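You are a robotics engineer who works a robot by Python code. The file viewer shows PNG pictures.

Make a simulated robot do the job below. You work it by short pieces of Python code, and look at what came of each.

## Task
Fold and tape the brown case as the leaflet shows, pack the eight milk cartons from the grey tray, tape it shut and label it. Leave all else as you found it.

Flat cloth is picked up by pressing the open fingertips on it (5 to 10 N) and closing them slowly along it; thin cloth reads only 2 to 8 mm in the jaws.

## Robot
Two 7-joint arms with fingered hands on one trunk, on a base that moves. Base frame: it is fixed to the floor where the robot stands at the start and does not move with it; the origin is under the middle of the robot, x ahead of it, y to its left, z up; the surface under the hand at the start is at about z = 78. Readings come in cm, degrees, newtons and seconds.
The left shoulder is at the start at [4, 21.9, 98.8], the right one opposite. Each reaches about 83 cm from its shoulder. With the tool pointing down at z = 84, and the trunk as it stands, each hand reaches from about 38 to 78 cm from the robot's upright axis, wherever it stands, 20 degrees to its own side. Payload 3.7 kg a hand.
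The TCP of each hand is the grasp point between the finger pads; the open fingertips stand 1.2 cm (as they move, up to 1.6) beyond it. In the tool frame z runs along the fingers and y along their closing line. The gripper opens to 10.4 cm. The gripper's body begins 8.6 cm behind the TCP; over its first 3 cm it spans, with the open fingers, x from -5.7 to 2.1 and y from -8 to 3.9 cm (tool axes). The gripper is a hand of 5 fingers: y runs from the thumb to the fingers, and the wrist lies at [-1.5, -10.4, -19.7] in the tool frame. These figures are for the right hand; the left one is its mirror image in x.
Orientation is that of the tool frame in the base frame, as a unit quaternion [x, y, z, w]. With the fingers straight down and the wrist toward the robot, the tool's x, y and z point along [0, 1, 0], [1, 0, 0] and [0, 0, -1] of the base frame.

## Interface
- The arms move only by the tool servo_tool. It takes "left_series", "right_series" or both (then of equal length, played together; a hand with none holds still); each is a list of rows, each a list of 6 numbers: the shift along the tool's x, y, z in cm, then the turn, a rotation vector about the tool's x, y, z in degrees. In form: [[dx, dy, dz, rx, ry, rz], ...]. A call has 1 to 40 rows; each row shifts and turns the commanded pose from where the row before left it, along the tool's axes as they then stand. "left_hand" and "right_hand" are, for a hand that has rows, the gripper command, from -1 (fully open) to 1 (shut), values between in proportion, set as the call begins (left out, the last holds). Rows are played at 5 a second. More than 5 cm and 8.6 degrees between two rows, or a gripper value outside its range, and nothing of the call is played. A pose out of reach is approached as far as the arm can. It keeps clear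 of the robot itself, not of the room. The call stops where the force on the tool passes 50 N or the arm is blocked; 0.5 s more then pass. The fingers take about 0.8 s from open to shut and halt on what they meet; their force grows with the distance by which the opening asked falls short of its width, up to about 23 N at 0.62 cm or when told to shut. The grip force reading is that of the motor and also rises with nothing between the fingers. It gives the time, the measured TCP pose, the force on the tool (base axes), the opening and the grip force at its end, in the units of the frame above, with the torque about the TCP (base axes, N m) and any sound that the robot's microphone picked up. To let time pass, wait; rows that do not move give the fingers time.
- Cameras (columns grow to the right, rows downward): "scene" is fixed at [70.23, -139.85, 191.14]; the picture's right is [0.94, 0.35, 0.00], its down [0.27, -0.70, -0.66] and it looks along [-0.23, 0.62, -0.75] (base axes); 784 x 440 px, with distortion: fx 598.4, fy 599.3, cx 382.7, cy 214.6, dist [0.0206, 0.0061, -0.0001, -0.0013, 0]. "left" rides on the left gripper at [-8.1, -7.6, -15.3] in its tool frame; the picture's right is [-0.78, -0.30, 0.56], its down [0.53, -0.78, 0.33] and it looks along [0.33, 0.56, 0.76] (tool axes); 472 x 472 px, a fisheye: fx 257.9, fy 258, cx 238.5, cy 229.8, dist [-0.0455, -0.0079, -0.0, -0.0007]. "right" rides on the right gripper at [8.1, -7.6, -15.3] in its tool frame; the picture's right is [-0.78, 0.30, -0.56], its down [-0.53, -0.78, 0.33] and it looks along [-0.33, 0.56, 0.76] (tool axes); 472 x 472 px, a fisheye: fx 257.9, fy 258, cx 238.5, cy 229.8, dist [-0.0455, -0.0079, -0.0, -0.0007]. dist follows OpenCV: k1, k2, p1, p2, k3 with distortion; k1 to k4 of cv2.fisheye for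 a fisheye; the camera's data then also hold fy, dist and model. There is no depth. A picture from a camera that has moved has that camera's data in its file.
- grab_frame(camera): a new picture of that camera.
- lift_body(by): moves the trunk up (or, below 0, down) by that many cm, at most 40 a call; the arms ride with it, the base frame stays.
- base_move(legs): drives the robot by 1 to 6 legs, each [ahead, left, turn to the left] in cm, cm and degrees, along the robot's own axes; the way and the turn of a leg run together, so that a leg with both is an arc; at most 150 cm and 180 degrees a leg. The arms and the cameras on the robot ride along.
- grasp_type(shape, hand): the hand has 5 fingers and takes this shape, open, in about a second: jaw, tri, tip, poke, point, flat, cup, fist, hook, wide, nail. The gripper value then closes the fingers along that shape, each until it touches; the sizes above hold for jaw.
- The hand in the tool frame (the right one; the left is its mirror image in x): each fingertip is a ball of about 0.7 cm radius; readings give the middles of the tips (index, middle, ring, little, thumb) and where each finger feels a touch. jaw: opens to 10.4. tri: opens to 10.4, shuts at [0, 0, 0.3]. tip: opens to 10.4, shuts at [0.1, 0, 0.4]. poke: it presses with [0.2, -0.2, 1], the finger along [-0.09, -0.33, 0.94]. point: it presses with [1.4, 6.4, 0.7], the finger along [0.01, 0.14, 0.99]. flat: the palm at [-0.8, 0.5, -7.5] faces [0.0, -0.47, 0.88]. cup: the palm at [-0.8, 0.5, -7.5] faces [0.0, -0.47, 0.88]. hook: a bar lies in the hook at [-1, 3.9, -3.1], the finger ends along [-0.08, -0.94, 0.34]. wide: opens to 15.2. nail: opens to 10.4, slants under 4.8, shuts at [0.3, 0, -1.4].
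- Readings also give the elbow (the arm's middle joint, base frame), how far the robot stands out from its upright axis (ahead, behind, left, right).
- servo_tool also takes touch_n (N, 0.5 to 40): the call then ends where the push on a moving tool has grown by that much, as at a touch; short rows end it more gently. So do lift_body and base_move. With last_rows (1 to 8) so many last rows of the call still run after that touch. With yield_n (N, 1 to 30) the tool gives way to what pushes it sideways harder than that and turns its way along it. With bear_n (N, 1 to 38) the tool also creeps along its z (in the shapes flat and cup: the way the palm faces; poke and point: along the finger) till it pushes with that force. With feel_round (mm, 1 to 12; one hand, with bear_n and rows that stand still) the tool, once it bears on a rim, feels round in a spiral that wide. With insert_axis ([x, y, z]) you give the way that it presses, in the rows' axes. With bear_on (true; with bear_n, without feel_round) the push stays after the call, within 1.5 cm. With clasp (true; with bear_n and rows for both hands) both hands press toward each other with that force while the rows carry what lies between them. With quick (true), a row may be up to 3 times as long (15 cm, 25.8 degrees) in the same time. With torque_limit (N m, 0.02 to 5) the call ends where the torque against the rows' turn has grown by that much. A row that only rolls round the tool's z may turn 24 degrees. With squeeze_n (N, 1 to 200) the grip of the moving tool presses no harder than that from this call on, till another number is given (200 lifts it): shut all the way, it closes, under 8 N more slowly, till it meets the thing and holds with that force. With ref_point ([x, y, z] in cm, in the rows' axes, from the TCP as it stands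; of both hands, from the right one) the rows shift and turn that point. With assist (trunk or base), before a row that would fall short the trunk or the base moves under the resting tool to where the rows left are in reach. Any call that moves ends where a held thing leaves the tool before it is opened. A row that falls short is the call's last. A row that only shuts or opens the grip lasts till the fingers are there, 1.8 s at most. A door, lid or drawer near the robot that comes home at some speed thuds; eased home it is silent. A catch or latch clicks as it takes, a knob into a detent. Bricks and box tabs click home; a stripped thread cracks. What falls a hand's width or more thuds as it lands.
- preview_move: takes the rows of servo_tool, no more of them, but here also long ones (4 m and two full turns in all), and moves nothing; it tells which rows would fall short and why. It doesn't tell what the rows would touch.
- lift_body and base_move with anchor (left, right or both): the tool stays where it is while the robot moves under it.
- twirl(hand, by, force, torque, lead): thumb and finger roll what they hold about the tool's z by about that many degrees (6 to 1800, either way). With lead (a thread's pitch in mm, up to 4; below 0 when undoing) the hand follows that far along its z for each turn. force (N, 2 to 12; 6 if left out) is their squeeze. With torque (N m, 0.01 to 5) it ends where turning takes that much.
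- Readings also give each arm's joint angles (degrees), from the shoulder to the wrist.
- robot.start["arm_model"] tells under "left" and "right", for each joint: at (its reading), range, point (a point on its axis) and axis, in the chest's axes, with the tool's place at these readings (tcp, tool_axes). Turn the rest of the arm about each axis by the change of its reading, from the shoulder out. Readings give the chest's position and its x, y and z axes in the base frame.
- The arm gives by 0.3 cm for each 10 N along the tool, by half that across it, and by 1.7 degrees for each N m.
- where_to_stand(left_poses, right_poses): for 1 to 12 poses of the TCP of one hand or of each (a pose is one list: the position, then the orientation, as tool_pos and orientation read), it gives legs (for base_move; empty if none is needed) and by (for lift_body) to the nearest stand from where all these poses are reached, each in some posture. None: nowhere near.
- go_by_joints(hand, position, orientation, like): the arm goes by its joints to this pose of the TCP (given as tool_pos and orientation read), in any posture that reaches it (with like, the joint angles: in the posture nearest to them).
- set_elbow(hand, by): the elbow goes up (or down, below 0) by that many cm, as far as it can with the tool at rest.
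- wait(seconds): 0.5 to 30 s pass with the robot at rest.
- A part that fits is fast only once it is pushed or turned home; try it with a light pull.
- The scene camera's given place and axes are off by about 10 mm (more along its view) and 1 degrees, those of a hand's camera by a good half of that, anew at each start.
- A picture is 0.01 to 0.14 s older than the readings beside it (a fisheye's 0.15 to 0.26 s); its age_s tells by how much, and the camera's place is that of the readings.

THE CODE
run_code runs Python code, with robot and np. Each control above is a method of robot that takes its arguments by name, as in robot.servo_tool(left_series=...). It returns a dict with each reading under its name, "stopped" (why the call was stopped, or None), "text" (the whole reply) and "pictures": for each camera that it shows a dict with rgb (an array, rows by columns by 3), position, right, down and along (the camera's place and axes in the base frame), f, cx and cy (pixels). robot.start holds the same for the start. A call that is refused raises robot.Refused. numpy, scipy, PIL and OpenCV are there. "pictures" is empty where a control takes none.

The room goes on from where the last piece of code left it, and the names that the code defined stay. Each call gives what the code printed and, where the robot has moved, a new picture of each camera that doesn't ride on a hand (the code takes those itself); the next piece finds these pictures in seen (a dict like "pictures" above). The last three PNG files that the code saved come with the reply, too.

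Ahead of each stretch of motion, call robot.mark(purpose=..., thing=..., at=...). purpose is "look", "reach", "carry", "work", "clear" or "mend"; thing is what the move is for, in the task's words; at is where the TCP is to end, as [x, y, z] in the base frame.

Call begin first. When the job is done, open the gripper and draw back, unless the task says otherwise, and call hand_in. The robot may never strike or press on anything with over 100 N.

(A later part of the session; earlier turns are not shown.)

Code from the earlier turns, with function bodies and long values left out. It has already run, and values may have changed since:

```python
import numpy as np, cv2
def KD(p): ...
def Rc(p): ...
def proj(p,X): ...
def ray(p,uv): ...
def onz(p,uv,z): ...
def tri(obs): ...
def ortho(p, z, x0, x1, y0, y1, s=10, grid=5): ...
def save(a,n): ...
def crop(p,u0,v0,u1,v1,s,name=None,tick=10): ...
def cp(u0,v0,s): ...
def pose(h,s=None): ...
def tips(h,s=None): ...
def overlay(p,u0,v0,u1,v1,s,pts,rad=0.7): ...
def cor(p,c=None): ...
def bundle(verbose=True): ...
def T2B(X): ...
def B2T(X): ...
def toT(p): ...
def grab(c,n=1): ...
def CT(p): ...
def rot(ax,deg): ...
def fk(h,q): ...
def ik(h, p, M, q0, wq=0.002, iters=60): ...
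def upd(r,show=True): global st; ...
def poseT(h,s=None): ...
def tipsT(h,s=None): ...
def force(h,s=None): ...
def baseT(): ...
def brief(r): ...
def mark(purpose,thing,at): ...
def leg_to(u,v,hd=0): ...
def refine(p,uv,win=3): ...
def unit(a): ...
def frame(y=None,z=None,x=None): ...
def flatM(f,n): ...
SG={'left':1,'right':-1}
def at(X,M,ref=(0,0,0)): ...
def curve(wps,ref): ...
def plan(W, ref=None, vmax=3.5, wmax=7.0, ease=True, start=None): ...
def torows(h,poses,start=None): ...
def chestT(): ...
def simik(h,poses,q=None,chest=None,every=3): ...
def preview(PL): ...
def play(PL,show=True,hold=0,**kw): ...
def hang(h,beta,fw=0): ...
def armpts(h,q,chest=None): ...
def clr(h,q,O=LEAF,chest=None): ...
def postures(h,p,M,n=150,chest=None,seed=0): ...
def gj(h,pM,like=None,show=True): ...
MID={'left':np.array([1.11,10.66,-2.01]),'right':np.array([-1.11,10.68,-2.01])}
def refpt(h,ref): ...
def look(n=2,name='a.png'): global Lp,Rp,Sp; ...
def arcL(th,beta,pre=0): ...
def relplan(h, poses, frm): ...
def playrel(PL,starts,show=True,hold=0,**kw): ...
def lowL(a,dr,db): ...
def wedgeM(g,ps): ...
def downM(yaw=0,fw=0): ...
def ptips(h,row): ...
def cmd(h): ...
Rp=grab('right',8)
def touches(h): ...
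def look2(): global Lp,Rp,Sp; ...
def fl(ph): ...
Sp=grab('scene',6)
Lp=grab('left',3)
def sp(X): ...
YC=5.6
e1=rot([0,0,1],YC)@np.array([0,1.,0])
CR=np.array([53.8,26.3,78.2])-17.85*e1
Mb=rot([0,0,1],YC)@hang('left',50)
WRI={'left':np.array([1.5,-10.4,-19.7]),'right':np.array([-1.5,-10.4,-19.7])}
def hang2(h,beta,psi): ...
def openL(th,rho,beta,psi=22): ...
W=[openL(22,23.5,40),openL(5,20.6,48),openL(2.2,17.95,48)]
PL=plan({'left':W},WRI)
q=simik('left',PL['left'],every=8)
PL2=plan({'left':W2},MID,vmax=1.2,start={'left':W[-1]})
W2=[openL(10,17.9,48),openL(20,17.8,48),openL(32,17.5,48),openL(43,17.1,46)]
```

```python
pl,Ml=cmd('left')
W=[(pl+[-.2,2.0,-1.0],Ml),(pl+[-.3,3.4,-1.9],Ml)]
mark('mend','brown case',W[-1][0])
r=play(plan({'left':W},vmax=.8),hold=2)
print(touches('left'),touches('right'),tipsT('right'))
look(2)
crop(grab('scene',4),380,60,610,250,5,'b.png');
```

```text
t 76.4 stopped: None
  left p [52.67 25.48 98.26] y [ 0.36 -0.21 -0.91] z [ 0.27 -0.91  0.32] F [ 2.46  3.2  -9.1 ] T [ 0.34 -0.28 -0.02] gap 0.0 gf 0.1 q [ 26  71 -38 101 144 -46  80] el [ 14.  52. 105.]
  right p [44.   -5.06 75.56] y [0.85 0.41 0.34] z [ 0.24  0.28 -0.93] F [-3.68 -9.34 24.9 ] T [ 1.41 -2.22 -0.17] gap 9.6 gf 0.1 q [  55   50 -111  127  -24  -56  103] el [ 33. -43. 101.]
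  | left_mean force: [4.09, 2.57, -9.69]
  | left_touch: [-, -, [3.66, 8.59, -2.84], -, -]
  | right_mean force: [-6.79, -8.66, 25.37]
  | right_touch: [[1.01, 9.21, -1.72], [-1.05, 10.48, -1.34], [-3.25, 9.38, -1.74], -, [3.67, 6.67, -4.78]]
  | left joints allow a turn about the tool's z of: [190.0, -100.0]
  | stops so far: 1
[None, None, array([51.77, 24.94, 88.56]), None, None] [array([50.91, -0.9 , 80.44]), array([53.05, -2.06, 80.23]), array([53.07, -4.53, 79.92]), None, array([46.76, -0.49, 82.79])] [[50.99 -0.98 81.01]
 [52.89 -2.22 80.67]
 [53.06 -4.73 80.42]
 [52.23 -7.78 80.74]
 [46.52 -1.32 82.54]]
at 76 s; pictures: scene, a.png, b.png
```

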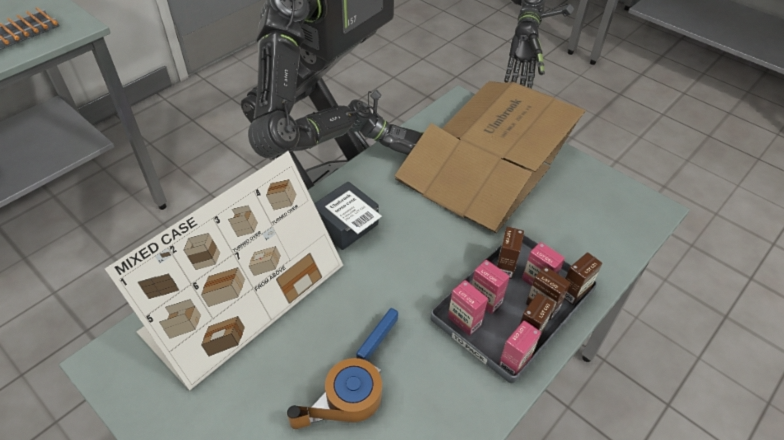

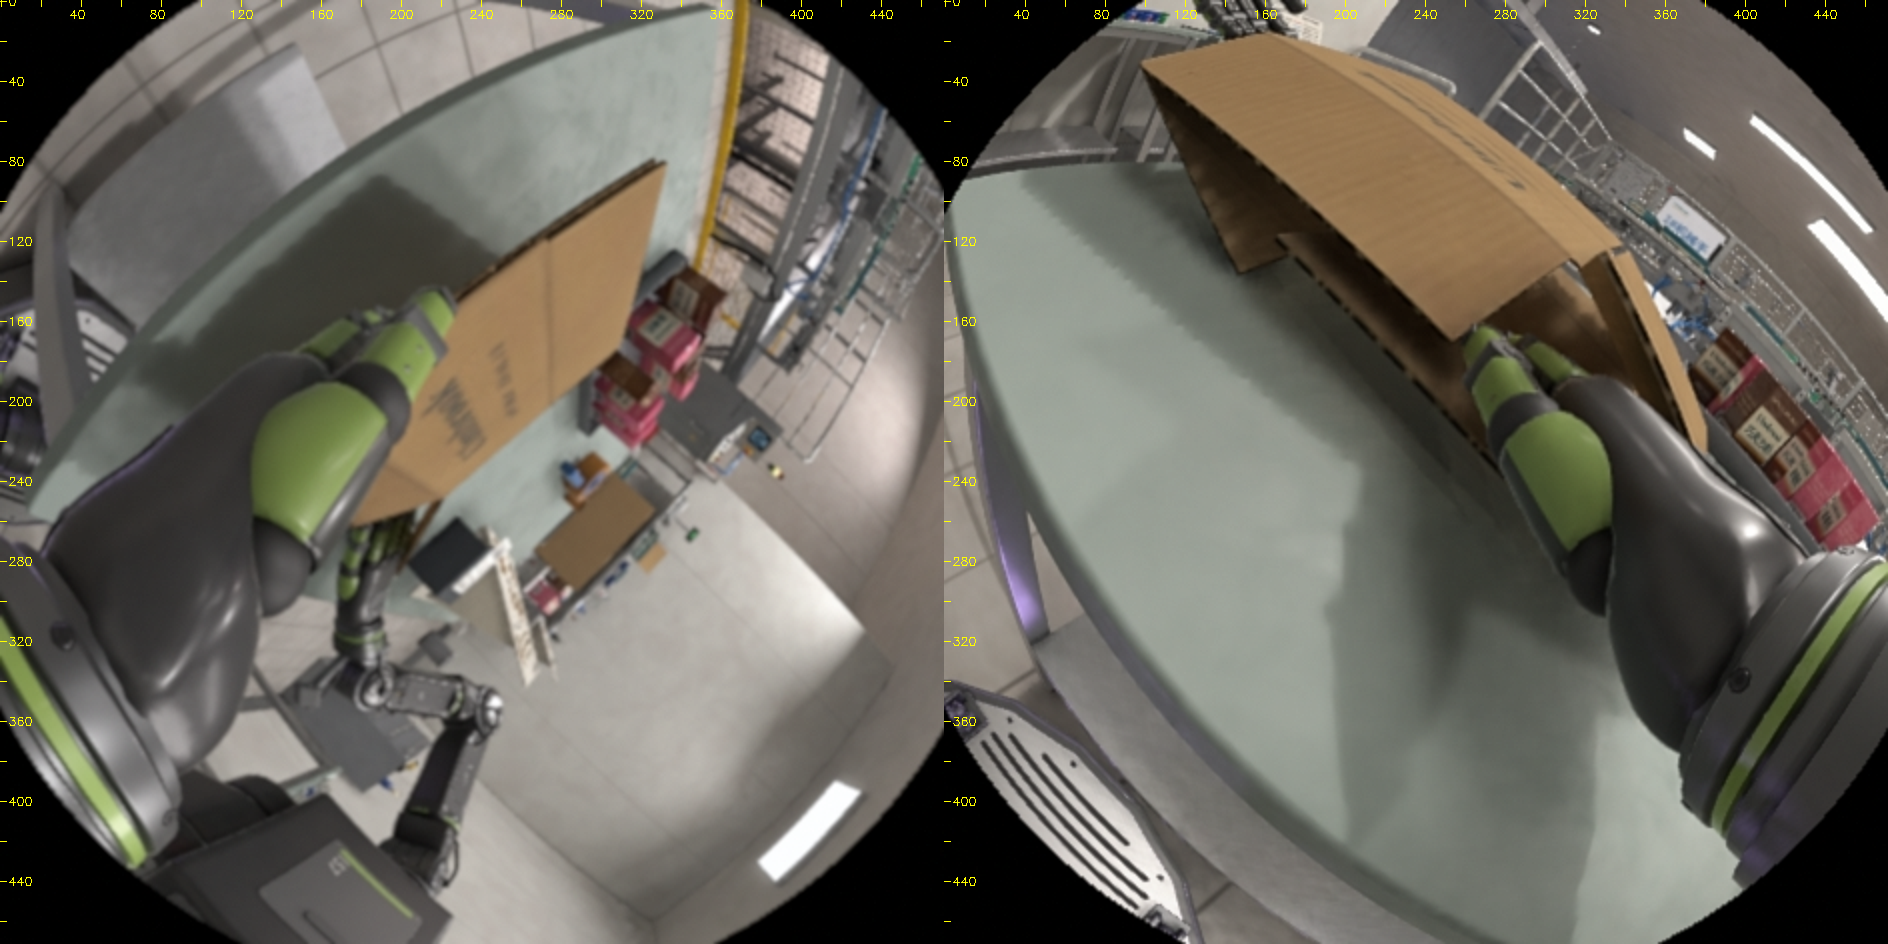

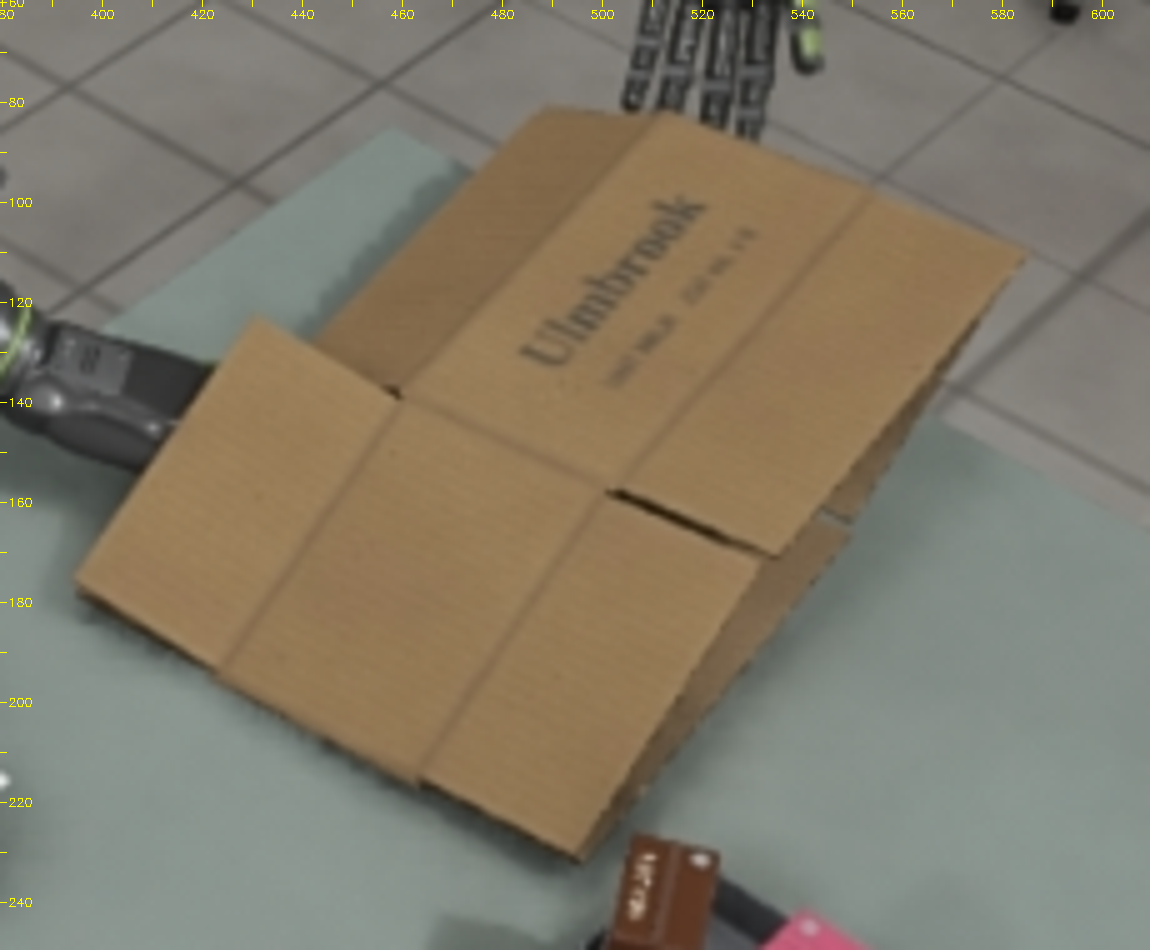

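```python
pl,Ml=cmd('left'); p,M=cmd('right'); print(pl,p,p+M@MID['right'],pl+Ml@MID['left'])
W=[(pl+[0,.6,-2.5],Ml),(pl+[0,1.1,-5.5],Ml)]
WR=[(p+[0,0,.4],M),(p+[0,-.3,1.3],M)]
mark('mend','brown case',W[-1][0])
r=play(plan({'left':W,'right':WR},vmax=.9),hold=2)
print(touches('left'),touches('right'),tipsT('right'))
look(2)
crop(grab('scene',4),380,60,610,250,5,'b.png');
```

```text
[52.75 25.38 98.55] [43.46 -5.11 73.86] [52.98 -1.97 78.2 ] [55.   24.37 87.93]
t 78.9 stopped: None
  left p [52.78 26.42 92.93] y [ 0.34 -0.23 -0.91] z [ 0.27 -0.91  0.33] F [-0.54 -0.01 -0.2 ] T [-0.01  0.33  0.06] gap 9.6 gf 0.1 q [ 22  67 -38  94 145 -49  73] el [ 14.  51. 102.]
  right p [43.55 -5.15 75.42] y [0.87 0.42 0.26] z [ 0.17  0.23 -0.96] F [0.81 0.66 2.4 ] T [ 0.05 -0.38 -0.11] gap 9.6 gf 0.0 q [  58   49 -112  128  -14  -57   99] el [ 34. -43. 102.]
  | left_mean force: [0.32, 1.19, 0.28]
  | left_touch: [-, [0.98, 9.61, -2.55], [3.32, 8.87, -2.83], [5.63, 7.81, -3.13], -]
  | right_mean force: [0.71, 0.01, 3.56]
  | right_touch: [-, [-1.24, 10.0, -0.96], -, -, [4.32, 5.94, -5.19]]
  | left joints allow a turn about the tool's z of: [170.0, -80.0]
  | right joints allow a turn about the tool's z of: [100.0, -320.0]
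  | stops so far: 1
[None, array([54.53, 26.18, 83.1 ]), array([52.1 , 25.77, 83.09]), array([49.57, 25.46, 83.38]), None] [None, array([52.66, -2.23, 78.75]), None, None, array([45.83, -0.07, 82.48])] [[50.94 -0.61 80.45]
 [52.61 -2.3  79.16]
 [53.07 -4.62 79.72]
 [52.14 -7.63 80.12]
 [45.91 -0.5  81.92]]
at 79 s; pictures: scene, a.png, b.png
```

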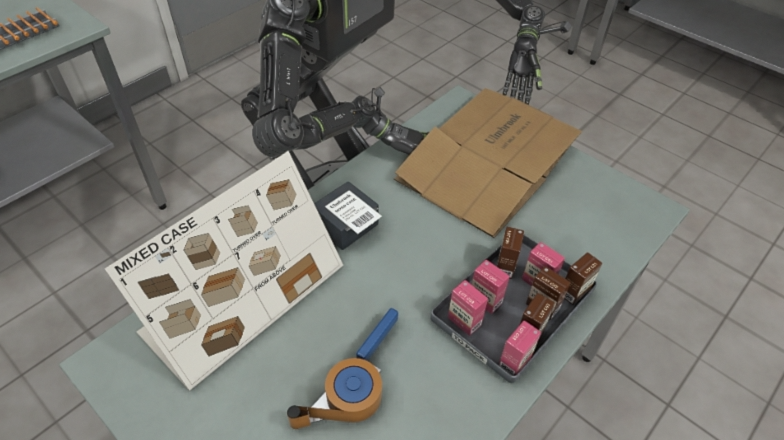

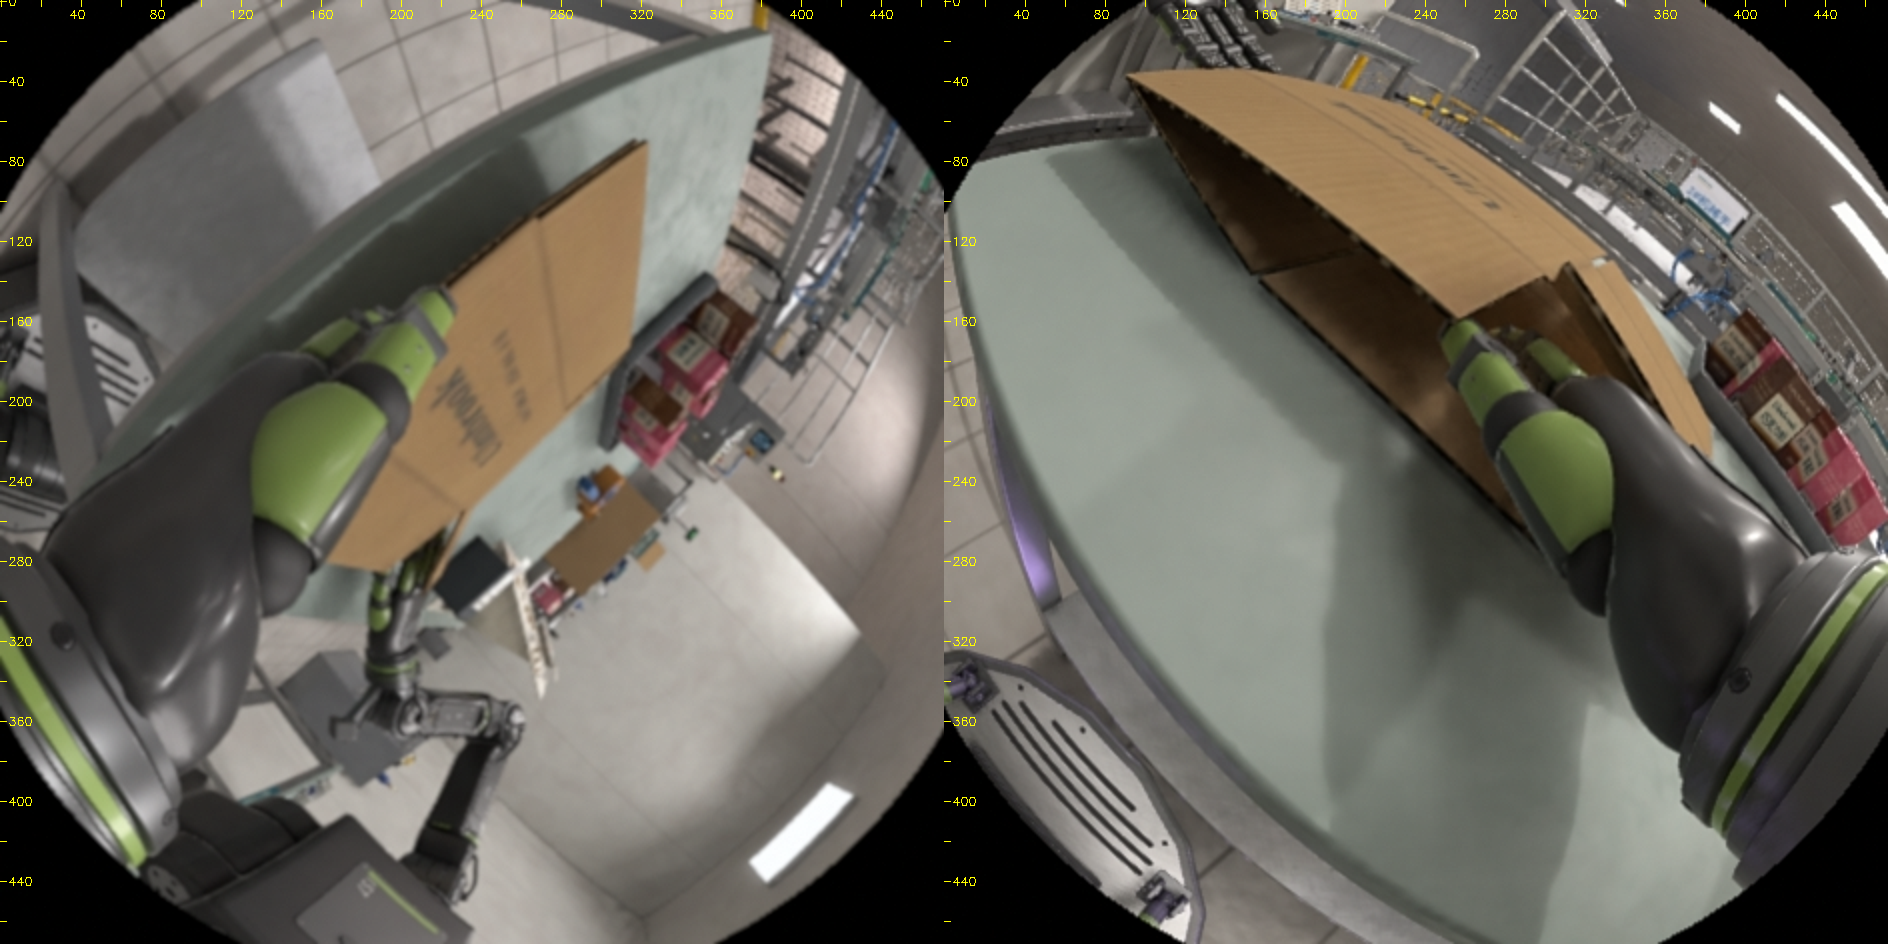

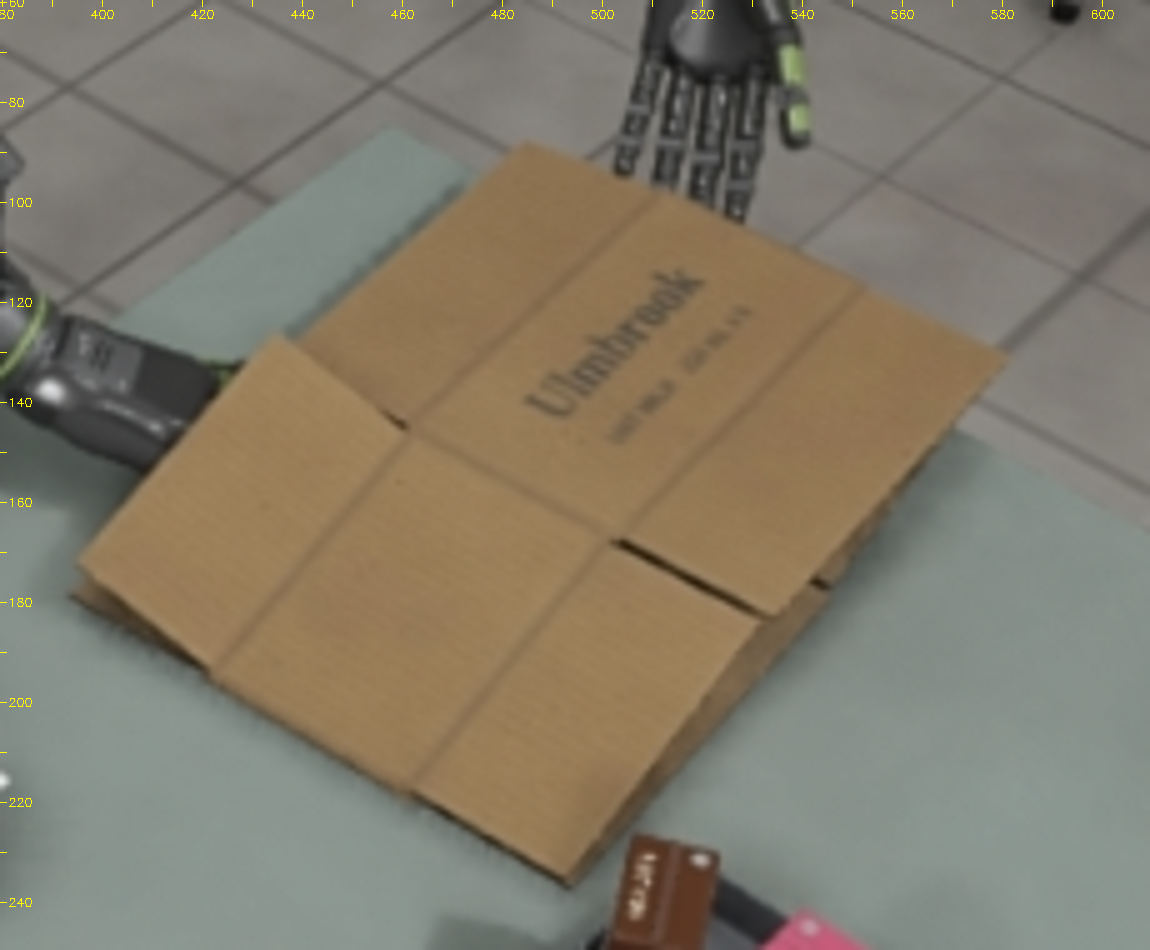

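```python
p,M=cmd('right')
mark('work','brown case',p+[0,0,-1.3])
r=play(plan({'right':[(p+[.3,.4,-1.3],M)]},vmax=.6),False)
YC=3.5; e1=rot([0,0,1],YC)@np.array([0,1.,0]); CR=np.array([55.2,8.5,78.2])
W2=[openL(22,17.6,47),openL(32,17.5,47),openL(43,17.3,46)]
mark('work','brown case',W2[-1][0])
r=play(plan({'left':W2},MID,vmax=.6),touch_n=12)
print(touches('left'),touches('right'))
look(2)
```

```text
t 84.5 stopped: None
  left p [ 53.25  22.47 100.47] y [ 0.34 -0.24 -0.91] z [ 0.23 -0.92  0.33] F [-0.43  2.31 -0.9 ] T [0.27 0.06 0.  ] gap 9.6 gf 0.0 q [ 32  69 -40 104 139 -45  89] el [ 16.  52. 105.]
  right p [43.85 -4.94 74.31] y [0.87 0.42 0.27] z [ 0.18  0.23 -0.96] F [ 0.24 -1.09  7.3 ] T [ 0.2  -0.72 -0.13] gap 9.6 gf 0.0 q [  56   48 -111  126  -17  -56  100] el [ 33. -43. 101.]
  | left_touch: [-, [1.11, 10.48, -1.76], [3.29, 9.69, -2.19], -, -]
  | right_touch: [-, [-1.11, 10.35, -1.38], [-3.32, 9.64, -1.99], -, -]
  | left joints allow a turn about the tool's z of: [200.0, -110.0]
  | stops so far: 1
[None, array([55.42, 21.25, 90.08]), array([53.06, 21.12, 90.09]), None, None] [None, array([53.09, -1.89, 78.26]), array([53.39, -4.27, 78.37]), None, None]
at 85 s; pictures: scene, a.png
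```

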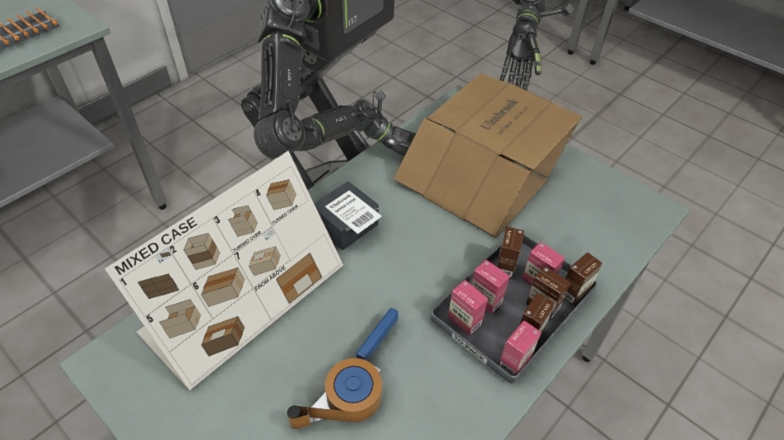

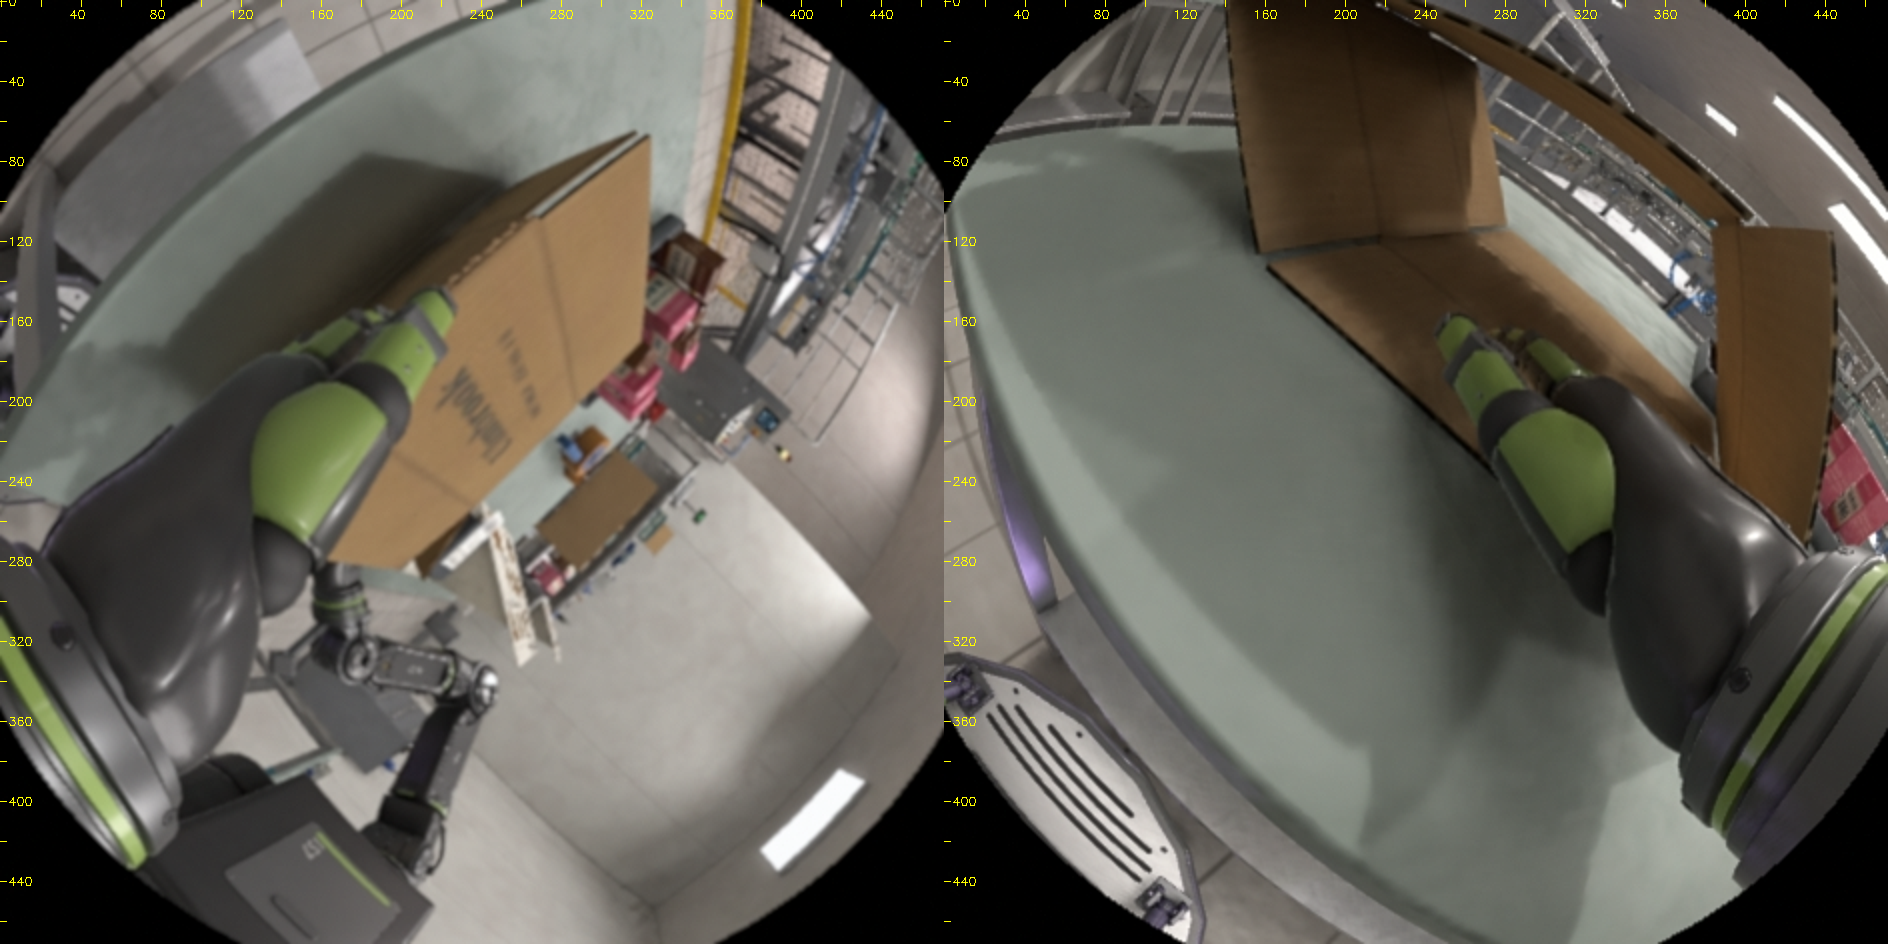

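```python
W2=[openL(60,16.4,38,20),openL(75,15.6,28,17),openL(88,15.2,20,14),openL(102,15,14,11),openL(115,15,10,8)]
PL=plan({'left':W2},MID,vmax=1.3); simik('left',PL['left'],every=8); preview(PL)
mark('work','brown case',W2[-1][0])
r=play(PL,hold=3)
print(touches('left'),touches('right'))
look(2)
```

```text
left 0 [ 33  68 -41 105 137 -44  92] err 0.0 el [ 16.  52. 105.] wr [ 44.  42. 104.]
left 8 [ 60  58 -57 113 104 -49 131] err 0.0 el [ 24.  50. 106.] wr [ 46.  31. 112.]
left 16 [ 76  37 -67 106  89 -65 153] err 0.0 el [ 34.  42. 109.] wr [ 50.  18. 117.]
left 21 [ 79  26 -71  98  88 -70 157] err 0.0 el [ 38.  37. 110.] wr [ 52.  12. 117.]
every row is in reach
left fingertips at the last pose, as now bent (base frame): [[55.1, -20.4, 93.2], [53.1, -19.6, 91.7], [51.0, -18.8, 92.4], [48.6, -17.9, 94.7], [57.4, -20.2, 98.0]]
t 90.1 stopped: None
  left p [ 56.81  -3.02 101.35] y [ 0.11  0.32 -0.94] z [ 0.13 -0.94 -0.31] F [0.9 2.  0.6] T [ 0.2  -0.06 -0.04] gap 9.6 gf 0.1 q [ 79  27 -71  99  87 -70 157] el [ 38.  37. 110.]
  right p [43.88 -5.17 74.34] y [0.87 0.42 0.27] z [ 0.18  0.24 -0.95] F [ 0.18 -3.28  8.2 ] T [ 0.26 -0.75 -0.28] gap 9.6 gf 0.2 q [  55   48 -111  126  -17  -57  100] el [ 33. -43. 102.]
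  | left_mean force: [1.43, 1.41, 1.04]
  | left_touch: [-, [1.08, 10.79, -1.53], -, -, -]
  | right_mean force: [-1.46, -2.2, 7.33]
  | right_touch: [-, [-1.27, 10.42, -1.43], [-3.38, 9.59, -1.97], -, -]
  | left joints allow a turn about the tool's z of: [360.0, -80.0]
  | stops so far: 1
[None, array([56.68,  1.8 , 91.52]), None, None, None] [None, array([53.25, -2.28, 78.36]), array([53.41, -4.6 , 78.37]), None, None]
at 90 s; pictures: scene, a.png
```

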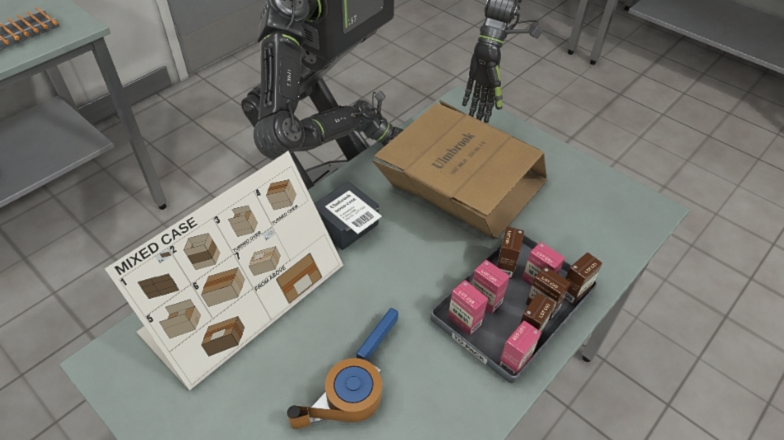

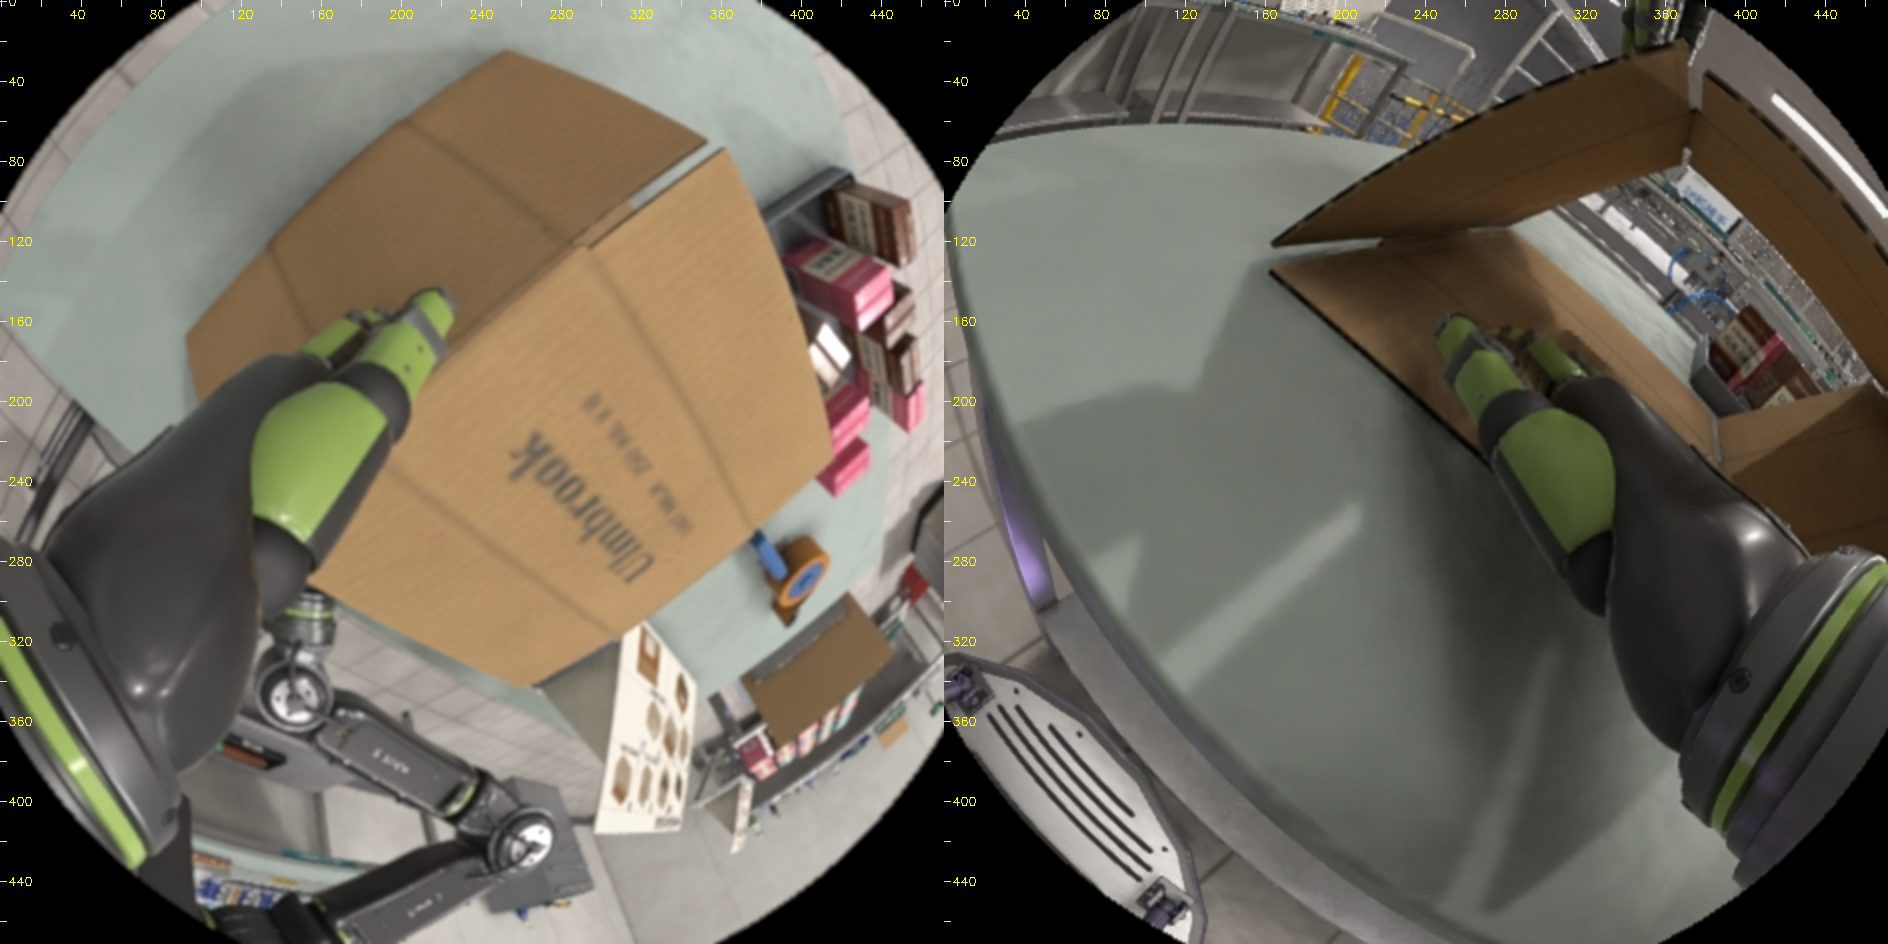

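```python
W2=[openL(102,15,10,8),openL(90,15,10,8),openL(79,15,10,8)]
mark('work','brown case',W2[-1][0])
r=play(plan({'left':W2},MID,vmax=1.3),hold=3)
print(touches('left'),touches('right'))
look(2)
crop(grab('scene',4),360,60,610,260,5,'b.png');
```

```text
t 93.7 stopped: None
  left p [ 56.33   6.07 102.46] y [ 0.1   0.32 -0.94] z [ 0.13 -0.94 -0.31] F [ 0.34 -0.29 -0.3 ] T [-0.03  0.02 -0.03] gap 9.6 gf 0.0 q [ 78  41 -67 103  95 -72 148] el [ 34.  43. 110.]
  right p [43.9  -5.14 74.32] y [0.87 0.42 0.27] z [ 0.18  0.24 -0.96] F [ 0.43 -1.55  7.8 ] T [ 0.17 -0.7  -0.19] gap 9.6 gf 0.1 q [  56   48 -111  126  -17  -57  100] el [ 33. -42. 102.]
  | left_mean force: [0.02, 0.17, -0.26]
  | right_mean force: [-1.16, -2.23, 7.04]
  | right_touch: [-, [-1.05, 10.48, -1.54], [-3.33, 9.66, -2.01], -, -]
  | left joints allow a turn about the tool's z of: [360.0, -80.0]
  | stops so far: 1
[] [None, array([53.21, -2.04, 78.45]), array([53.47, -4.5 , 78.38]), None, None]
at 94 s; pictures: scene, a.png, b.png
```

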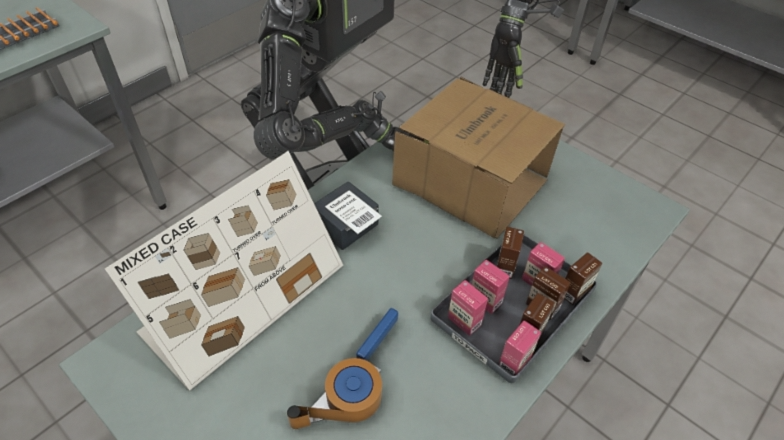

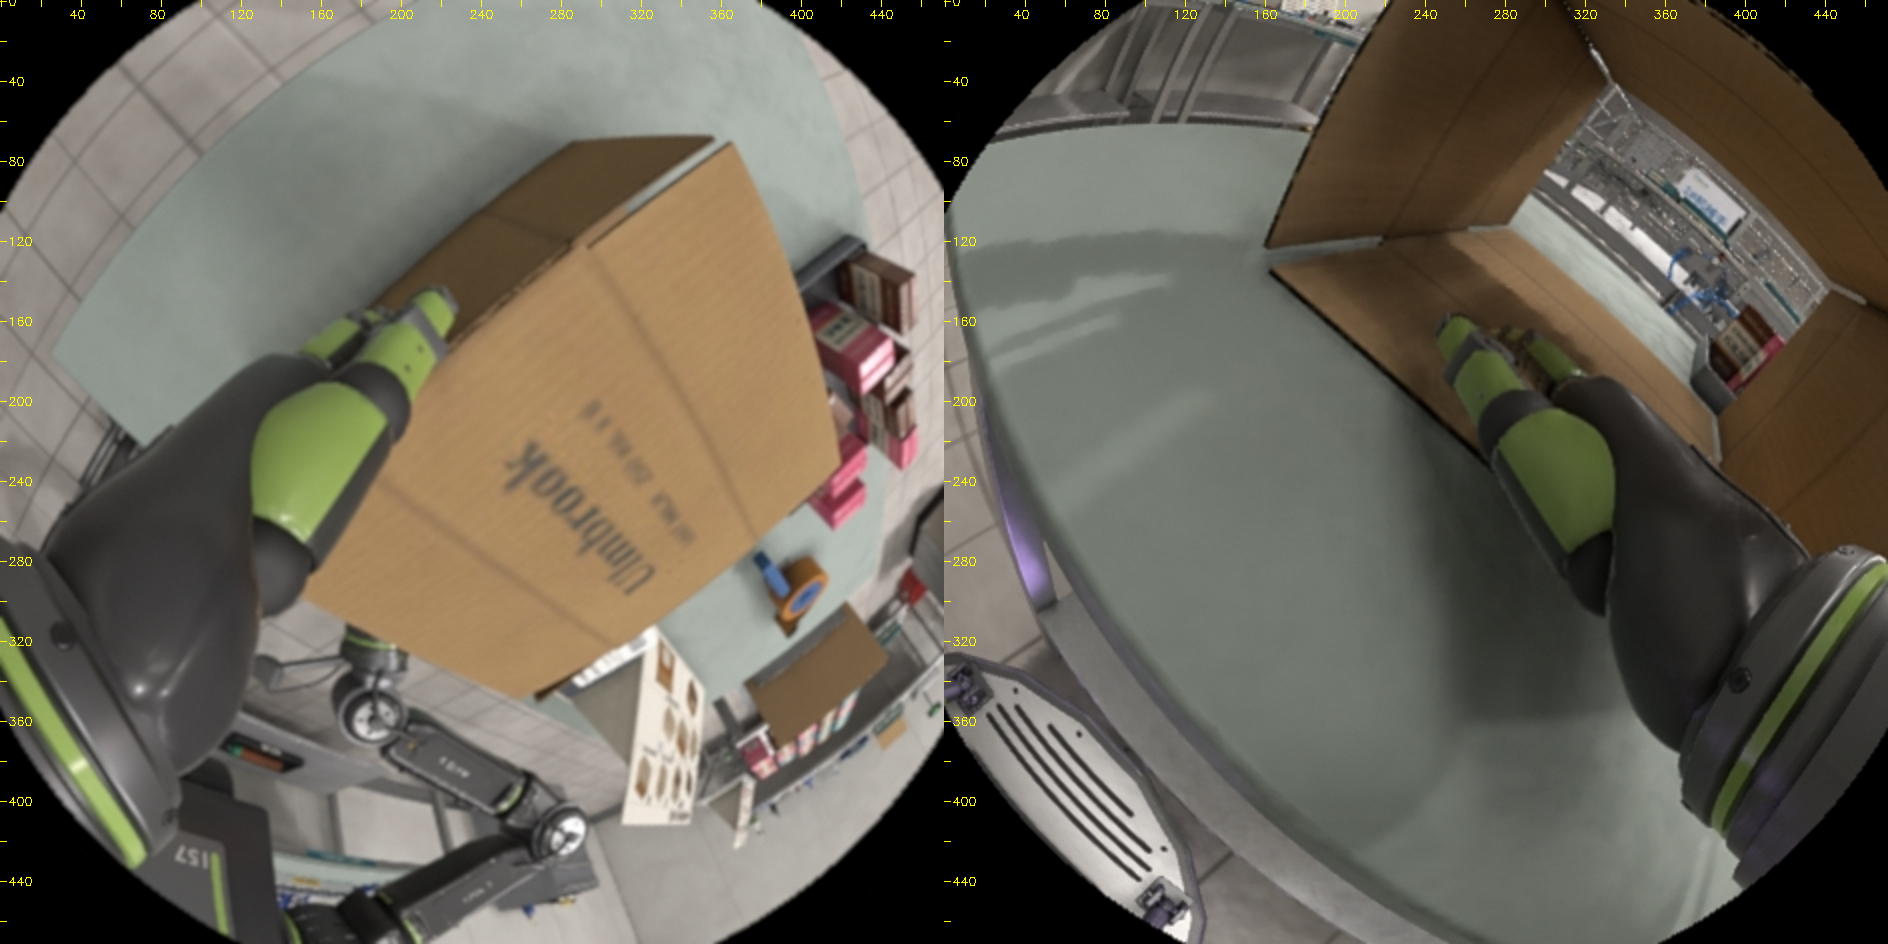

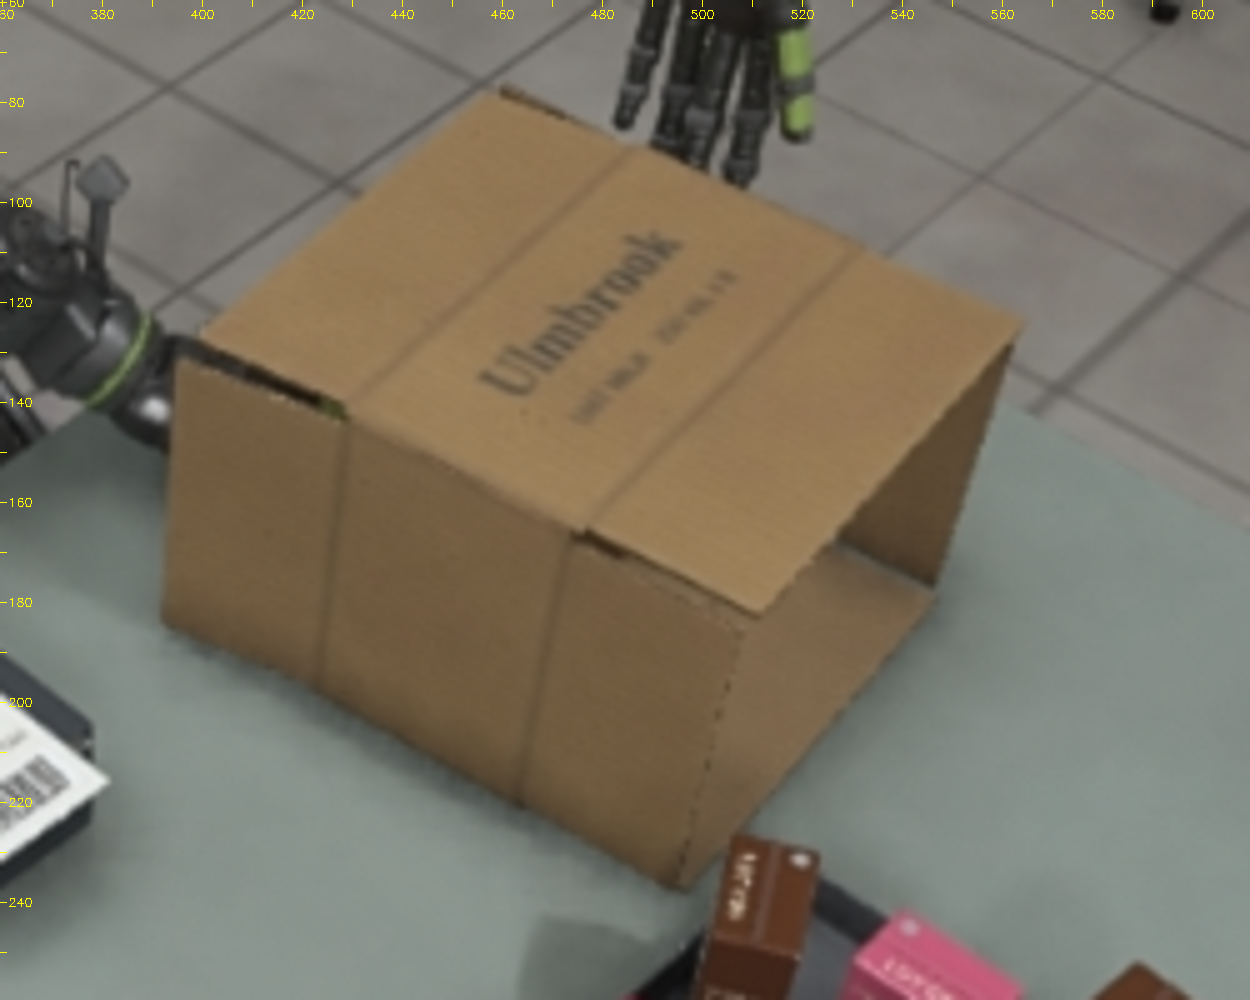

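```python
ST=CT(Sp); LT=CT(Lp); RT=CT(Rp); s=cp(360,60,5)
print('bottom right', onz(ST,[s(163,622),s(318,690),s(521,805),s(682,890)],78.05))
print('bottom far left',onz(ST,[s(938,597)],78.2))
for z in(96,96.3): print(z,'top', onz(ST,[s(348,412),s(577,528),s(638,146),s(866,246),s(1022,324),s(762,613),s(203,338),s(490,93)],z))
print('tri farTL',tri([(ST,s(1022,324)),(LT,(366,71))]),tri([(ST,s(866,246)),(LT,(292,120))]),tri([(ST,s(762,613)),(LT,(420,232))]))
print('inside',onz(RT,[(163,135),(219,121),(283,114)],78.25))
```

```text
bottom right [[ 47.09 -19.09  78.05]
 [ 56.09 -17.17  78.05]
 [ 68.4  -16.13  78.05]
 [ 77.37 -15.04  78.05]]
bottom far left [[75.43 10.4  78.2 ]]
96 top [[ 55.63 -16.22  96.  ]
 [ 68.13 -15.01  96.  ]
 [ 53.24   9.69  96.  ]
 [ 66.27  11.01  96.  ]
 [ 75.07  11.23  96.  ]
 [ 77.29 -13.66  96.  ]
 [ 47.2  -17.    96.  ]
 [ 44.94   7.96  96.  ]]
96.3 top [[ 55.83 -16.49  96.3 ]
 [ 68.29 -15.29  96.3 ]
 [ 53.45   9.34  96.3 ]
 [ 66.44  10.65  96.3 ]
 [ 75.21  10.87  96.3 ]
 [ 77.43 -13.94  96.3 ]
 [ 47.43 -17.27  96.3 ]
 [ 45.17   7.61  96.3 ]]
tri farTL (array([75.34, 10.68, 96.5 ]), [0.05, 0.05]) (array([66.54, 10.37, 96.52]), [0.02, 0.02]) (array([ 77.62, -14.36,  96.74]), [0.0, 0.0])
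inside [[44.65  7.31 78.25]
 [53.88  8.51 78.25]
 [76.85 10.42 78.25]]
at 94 s; pictures: none, as the robot has not moved
```

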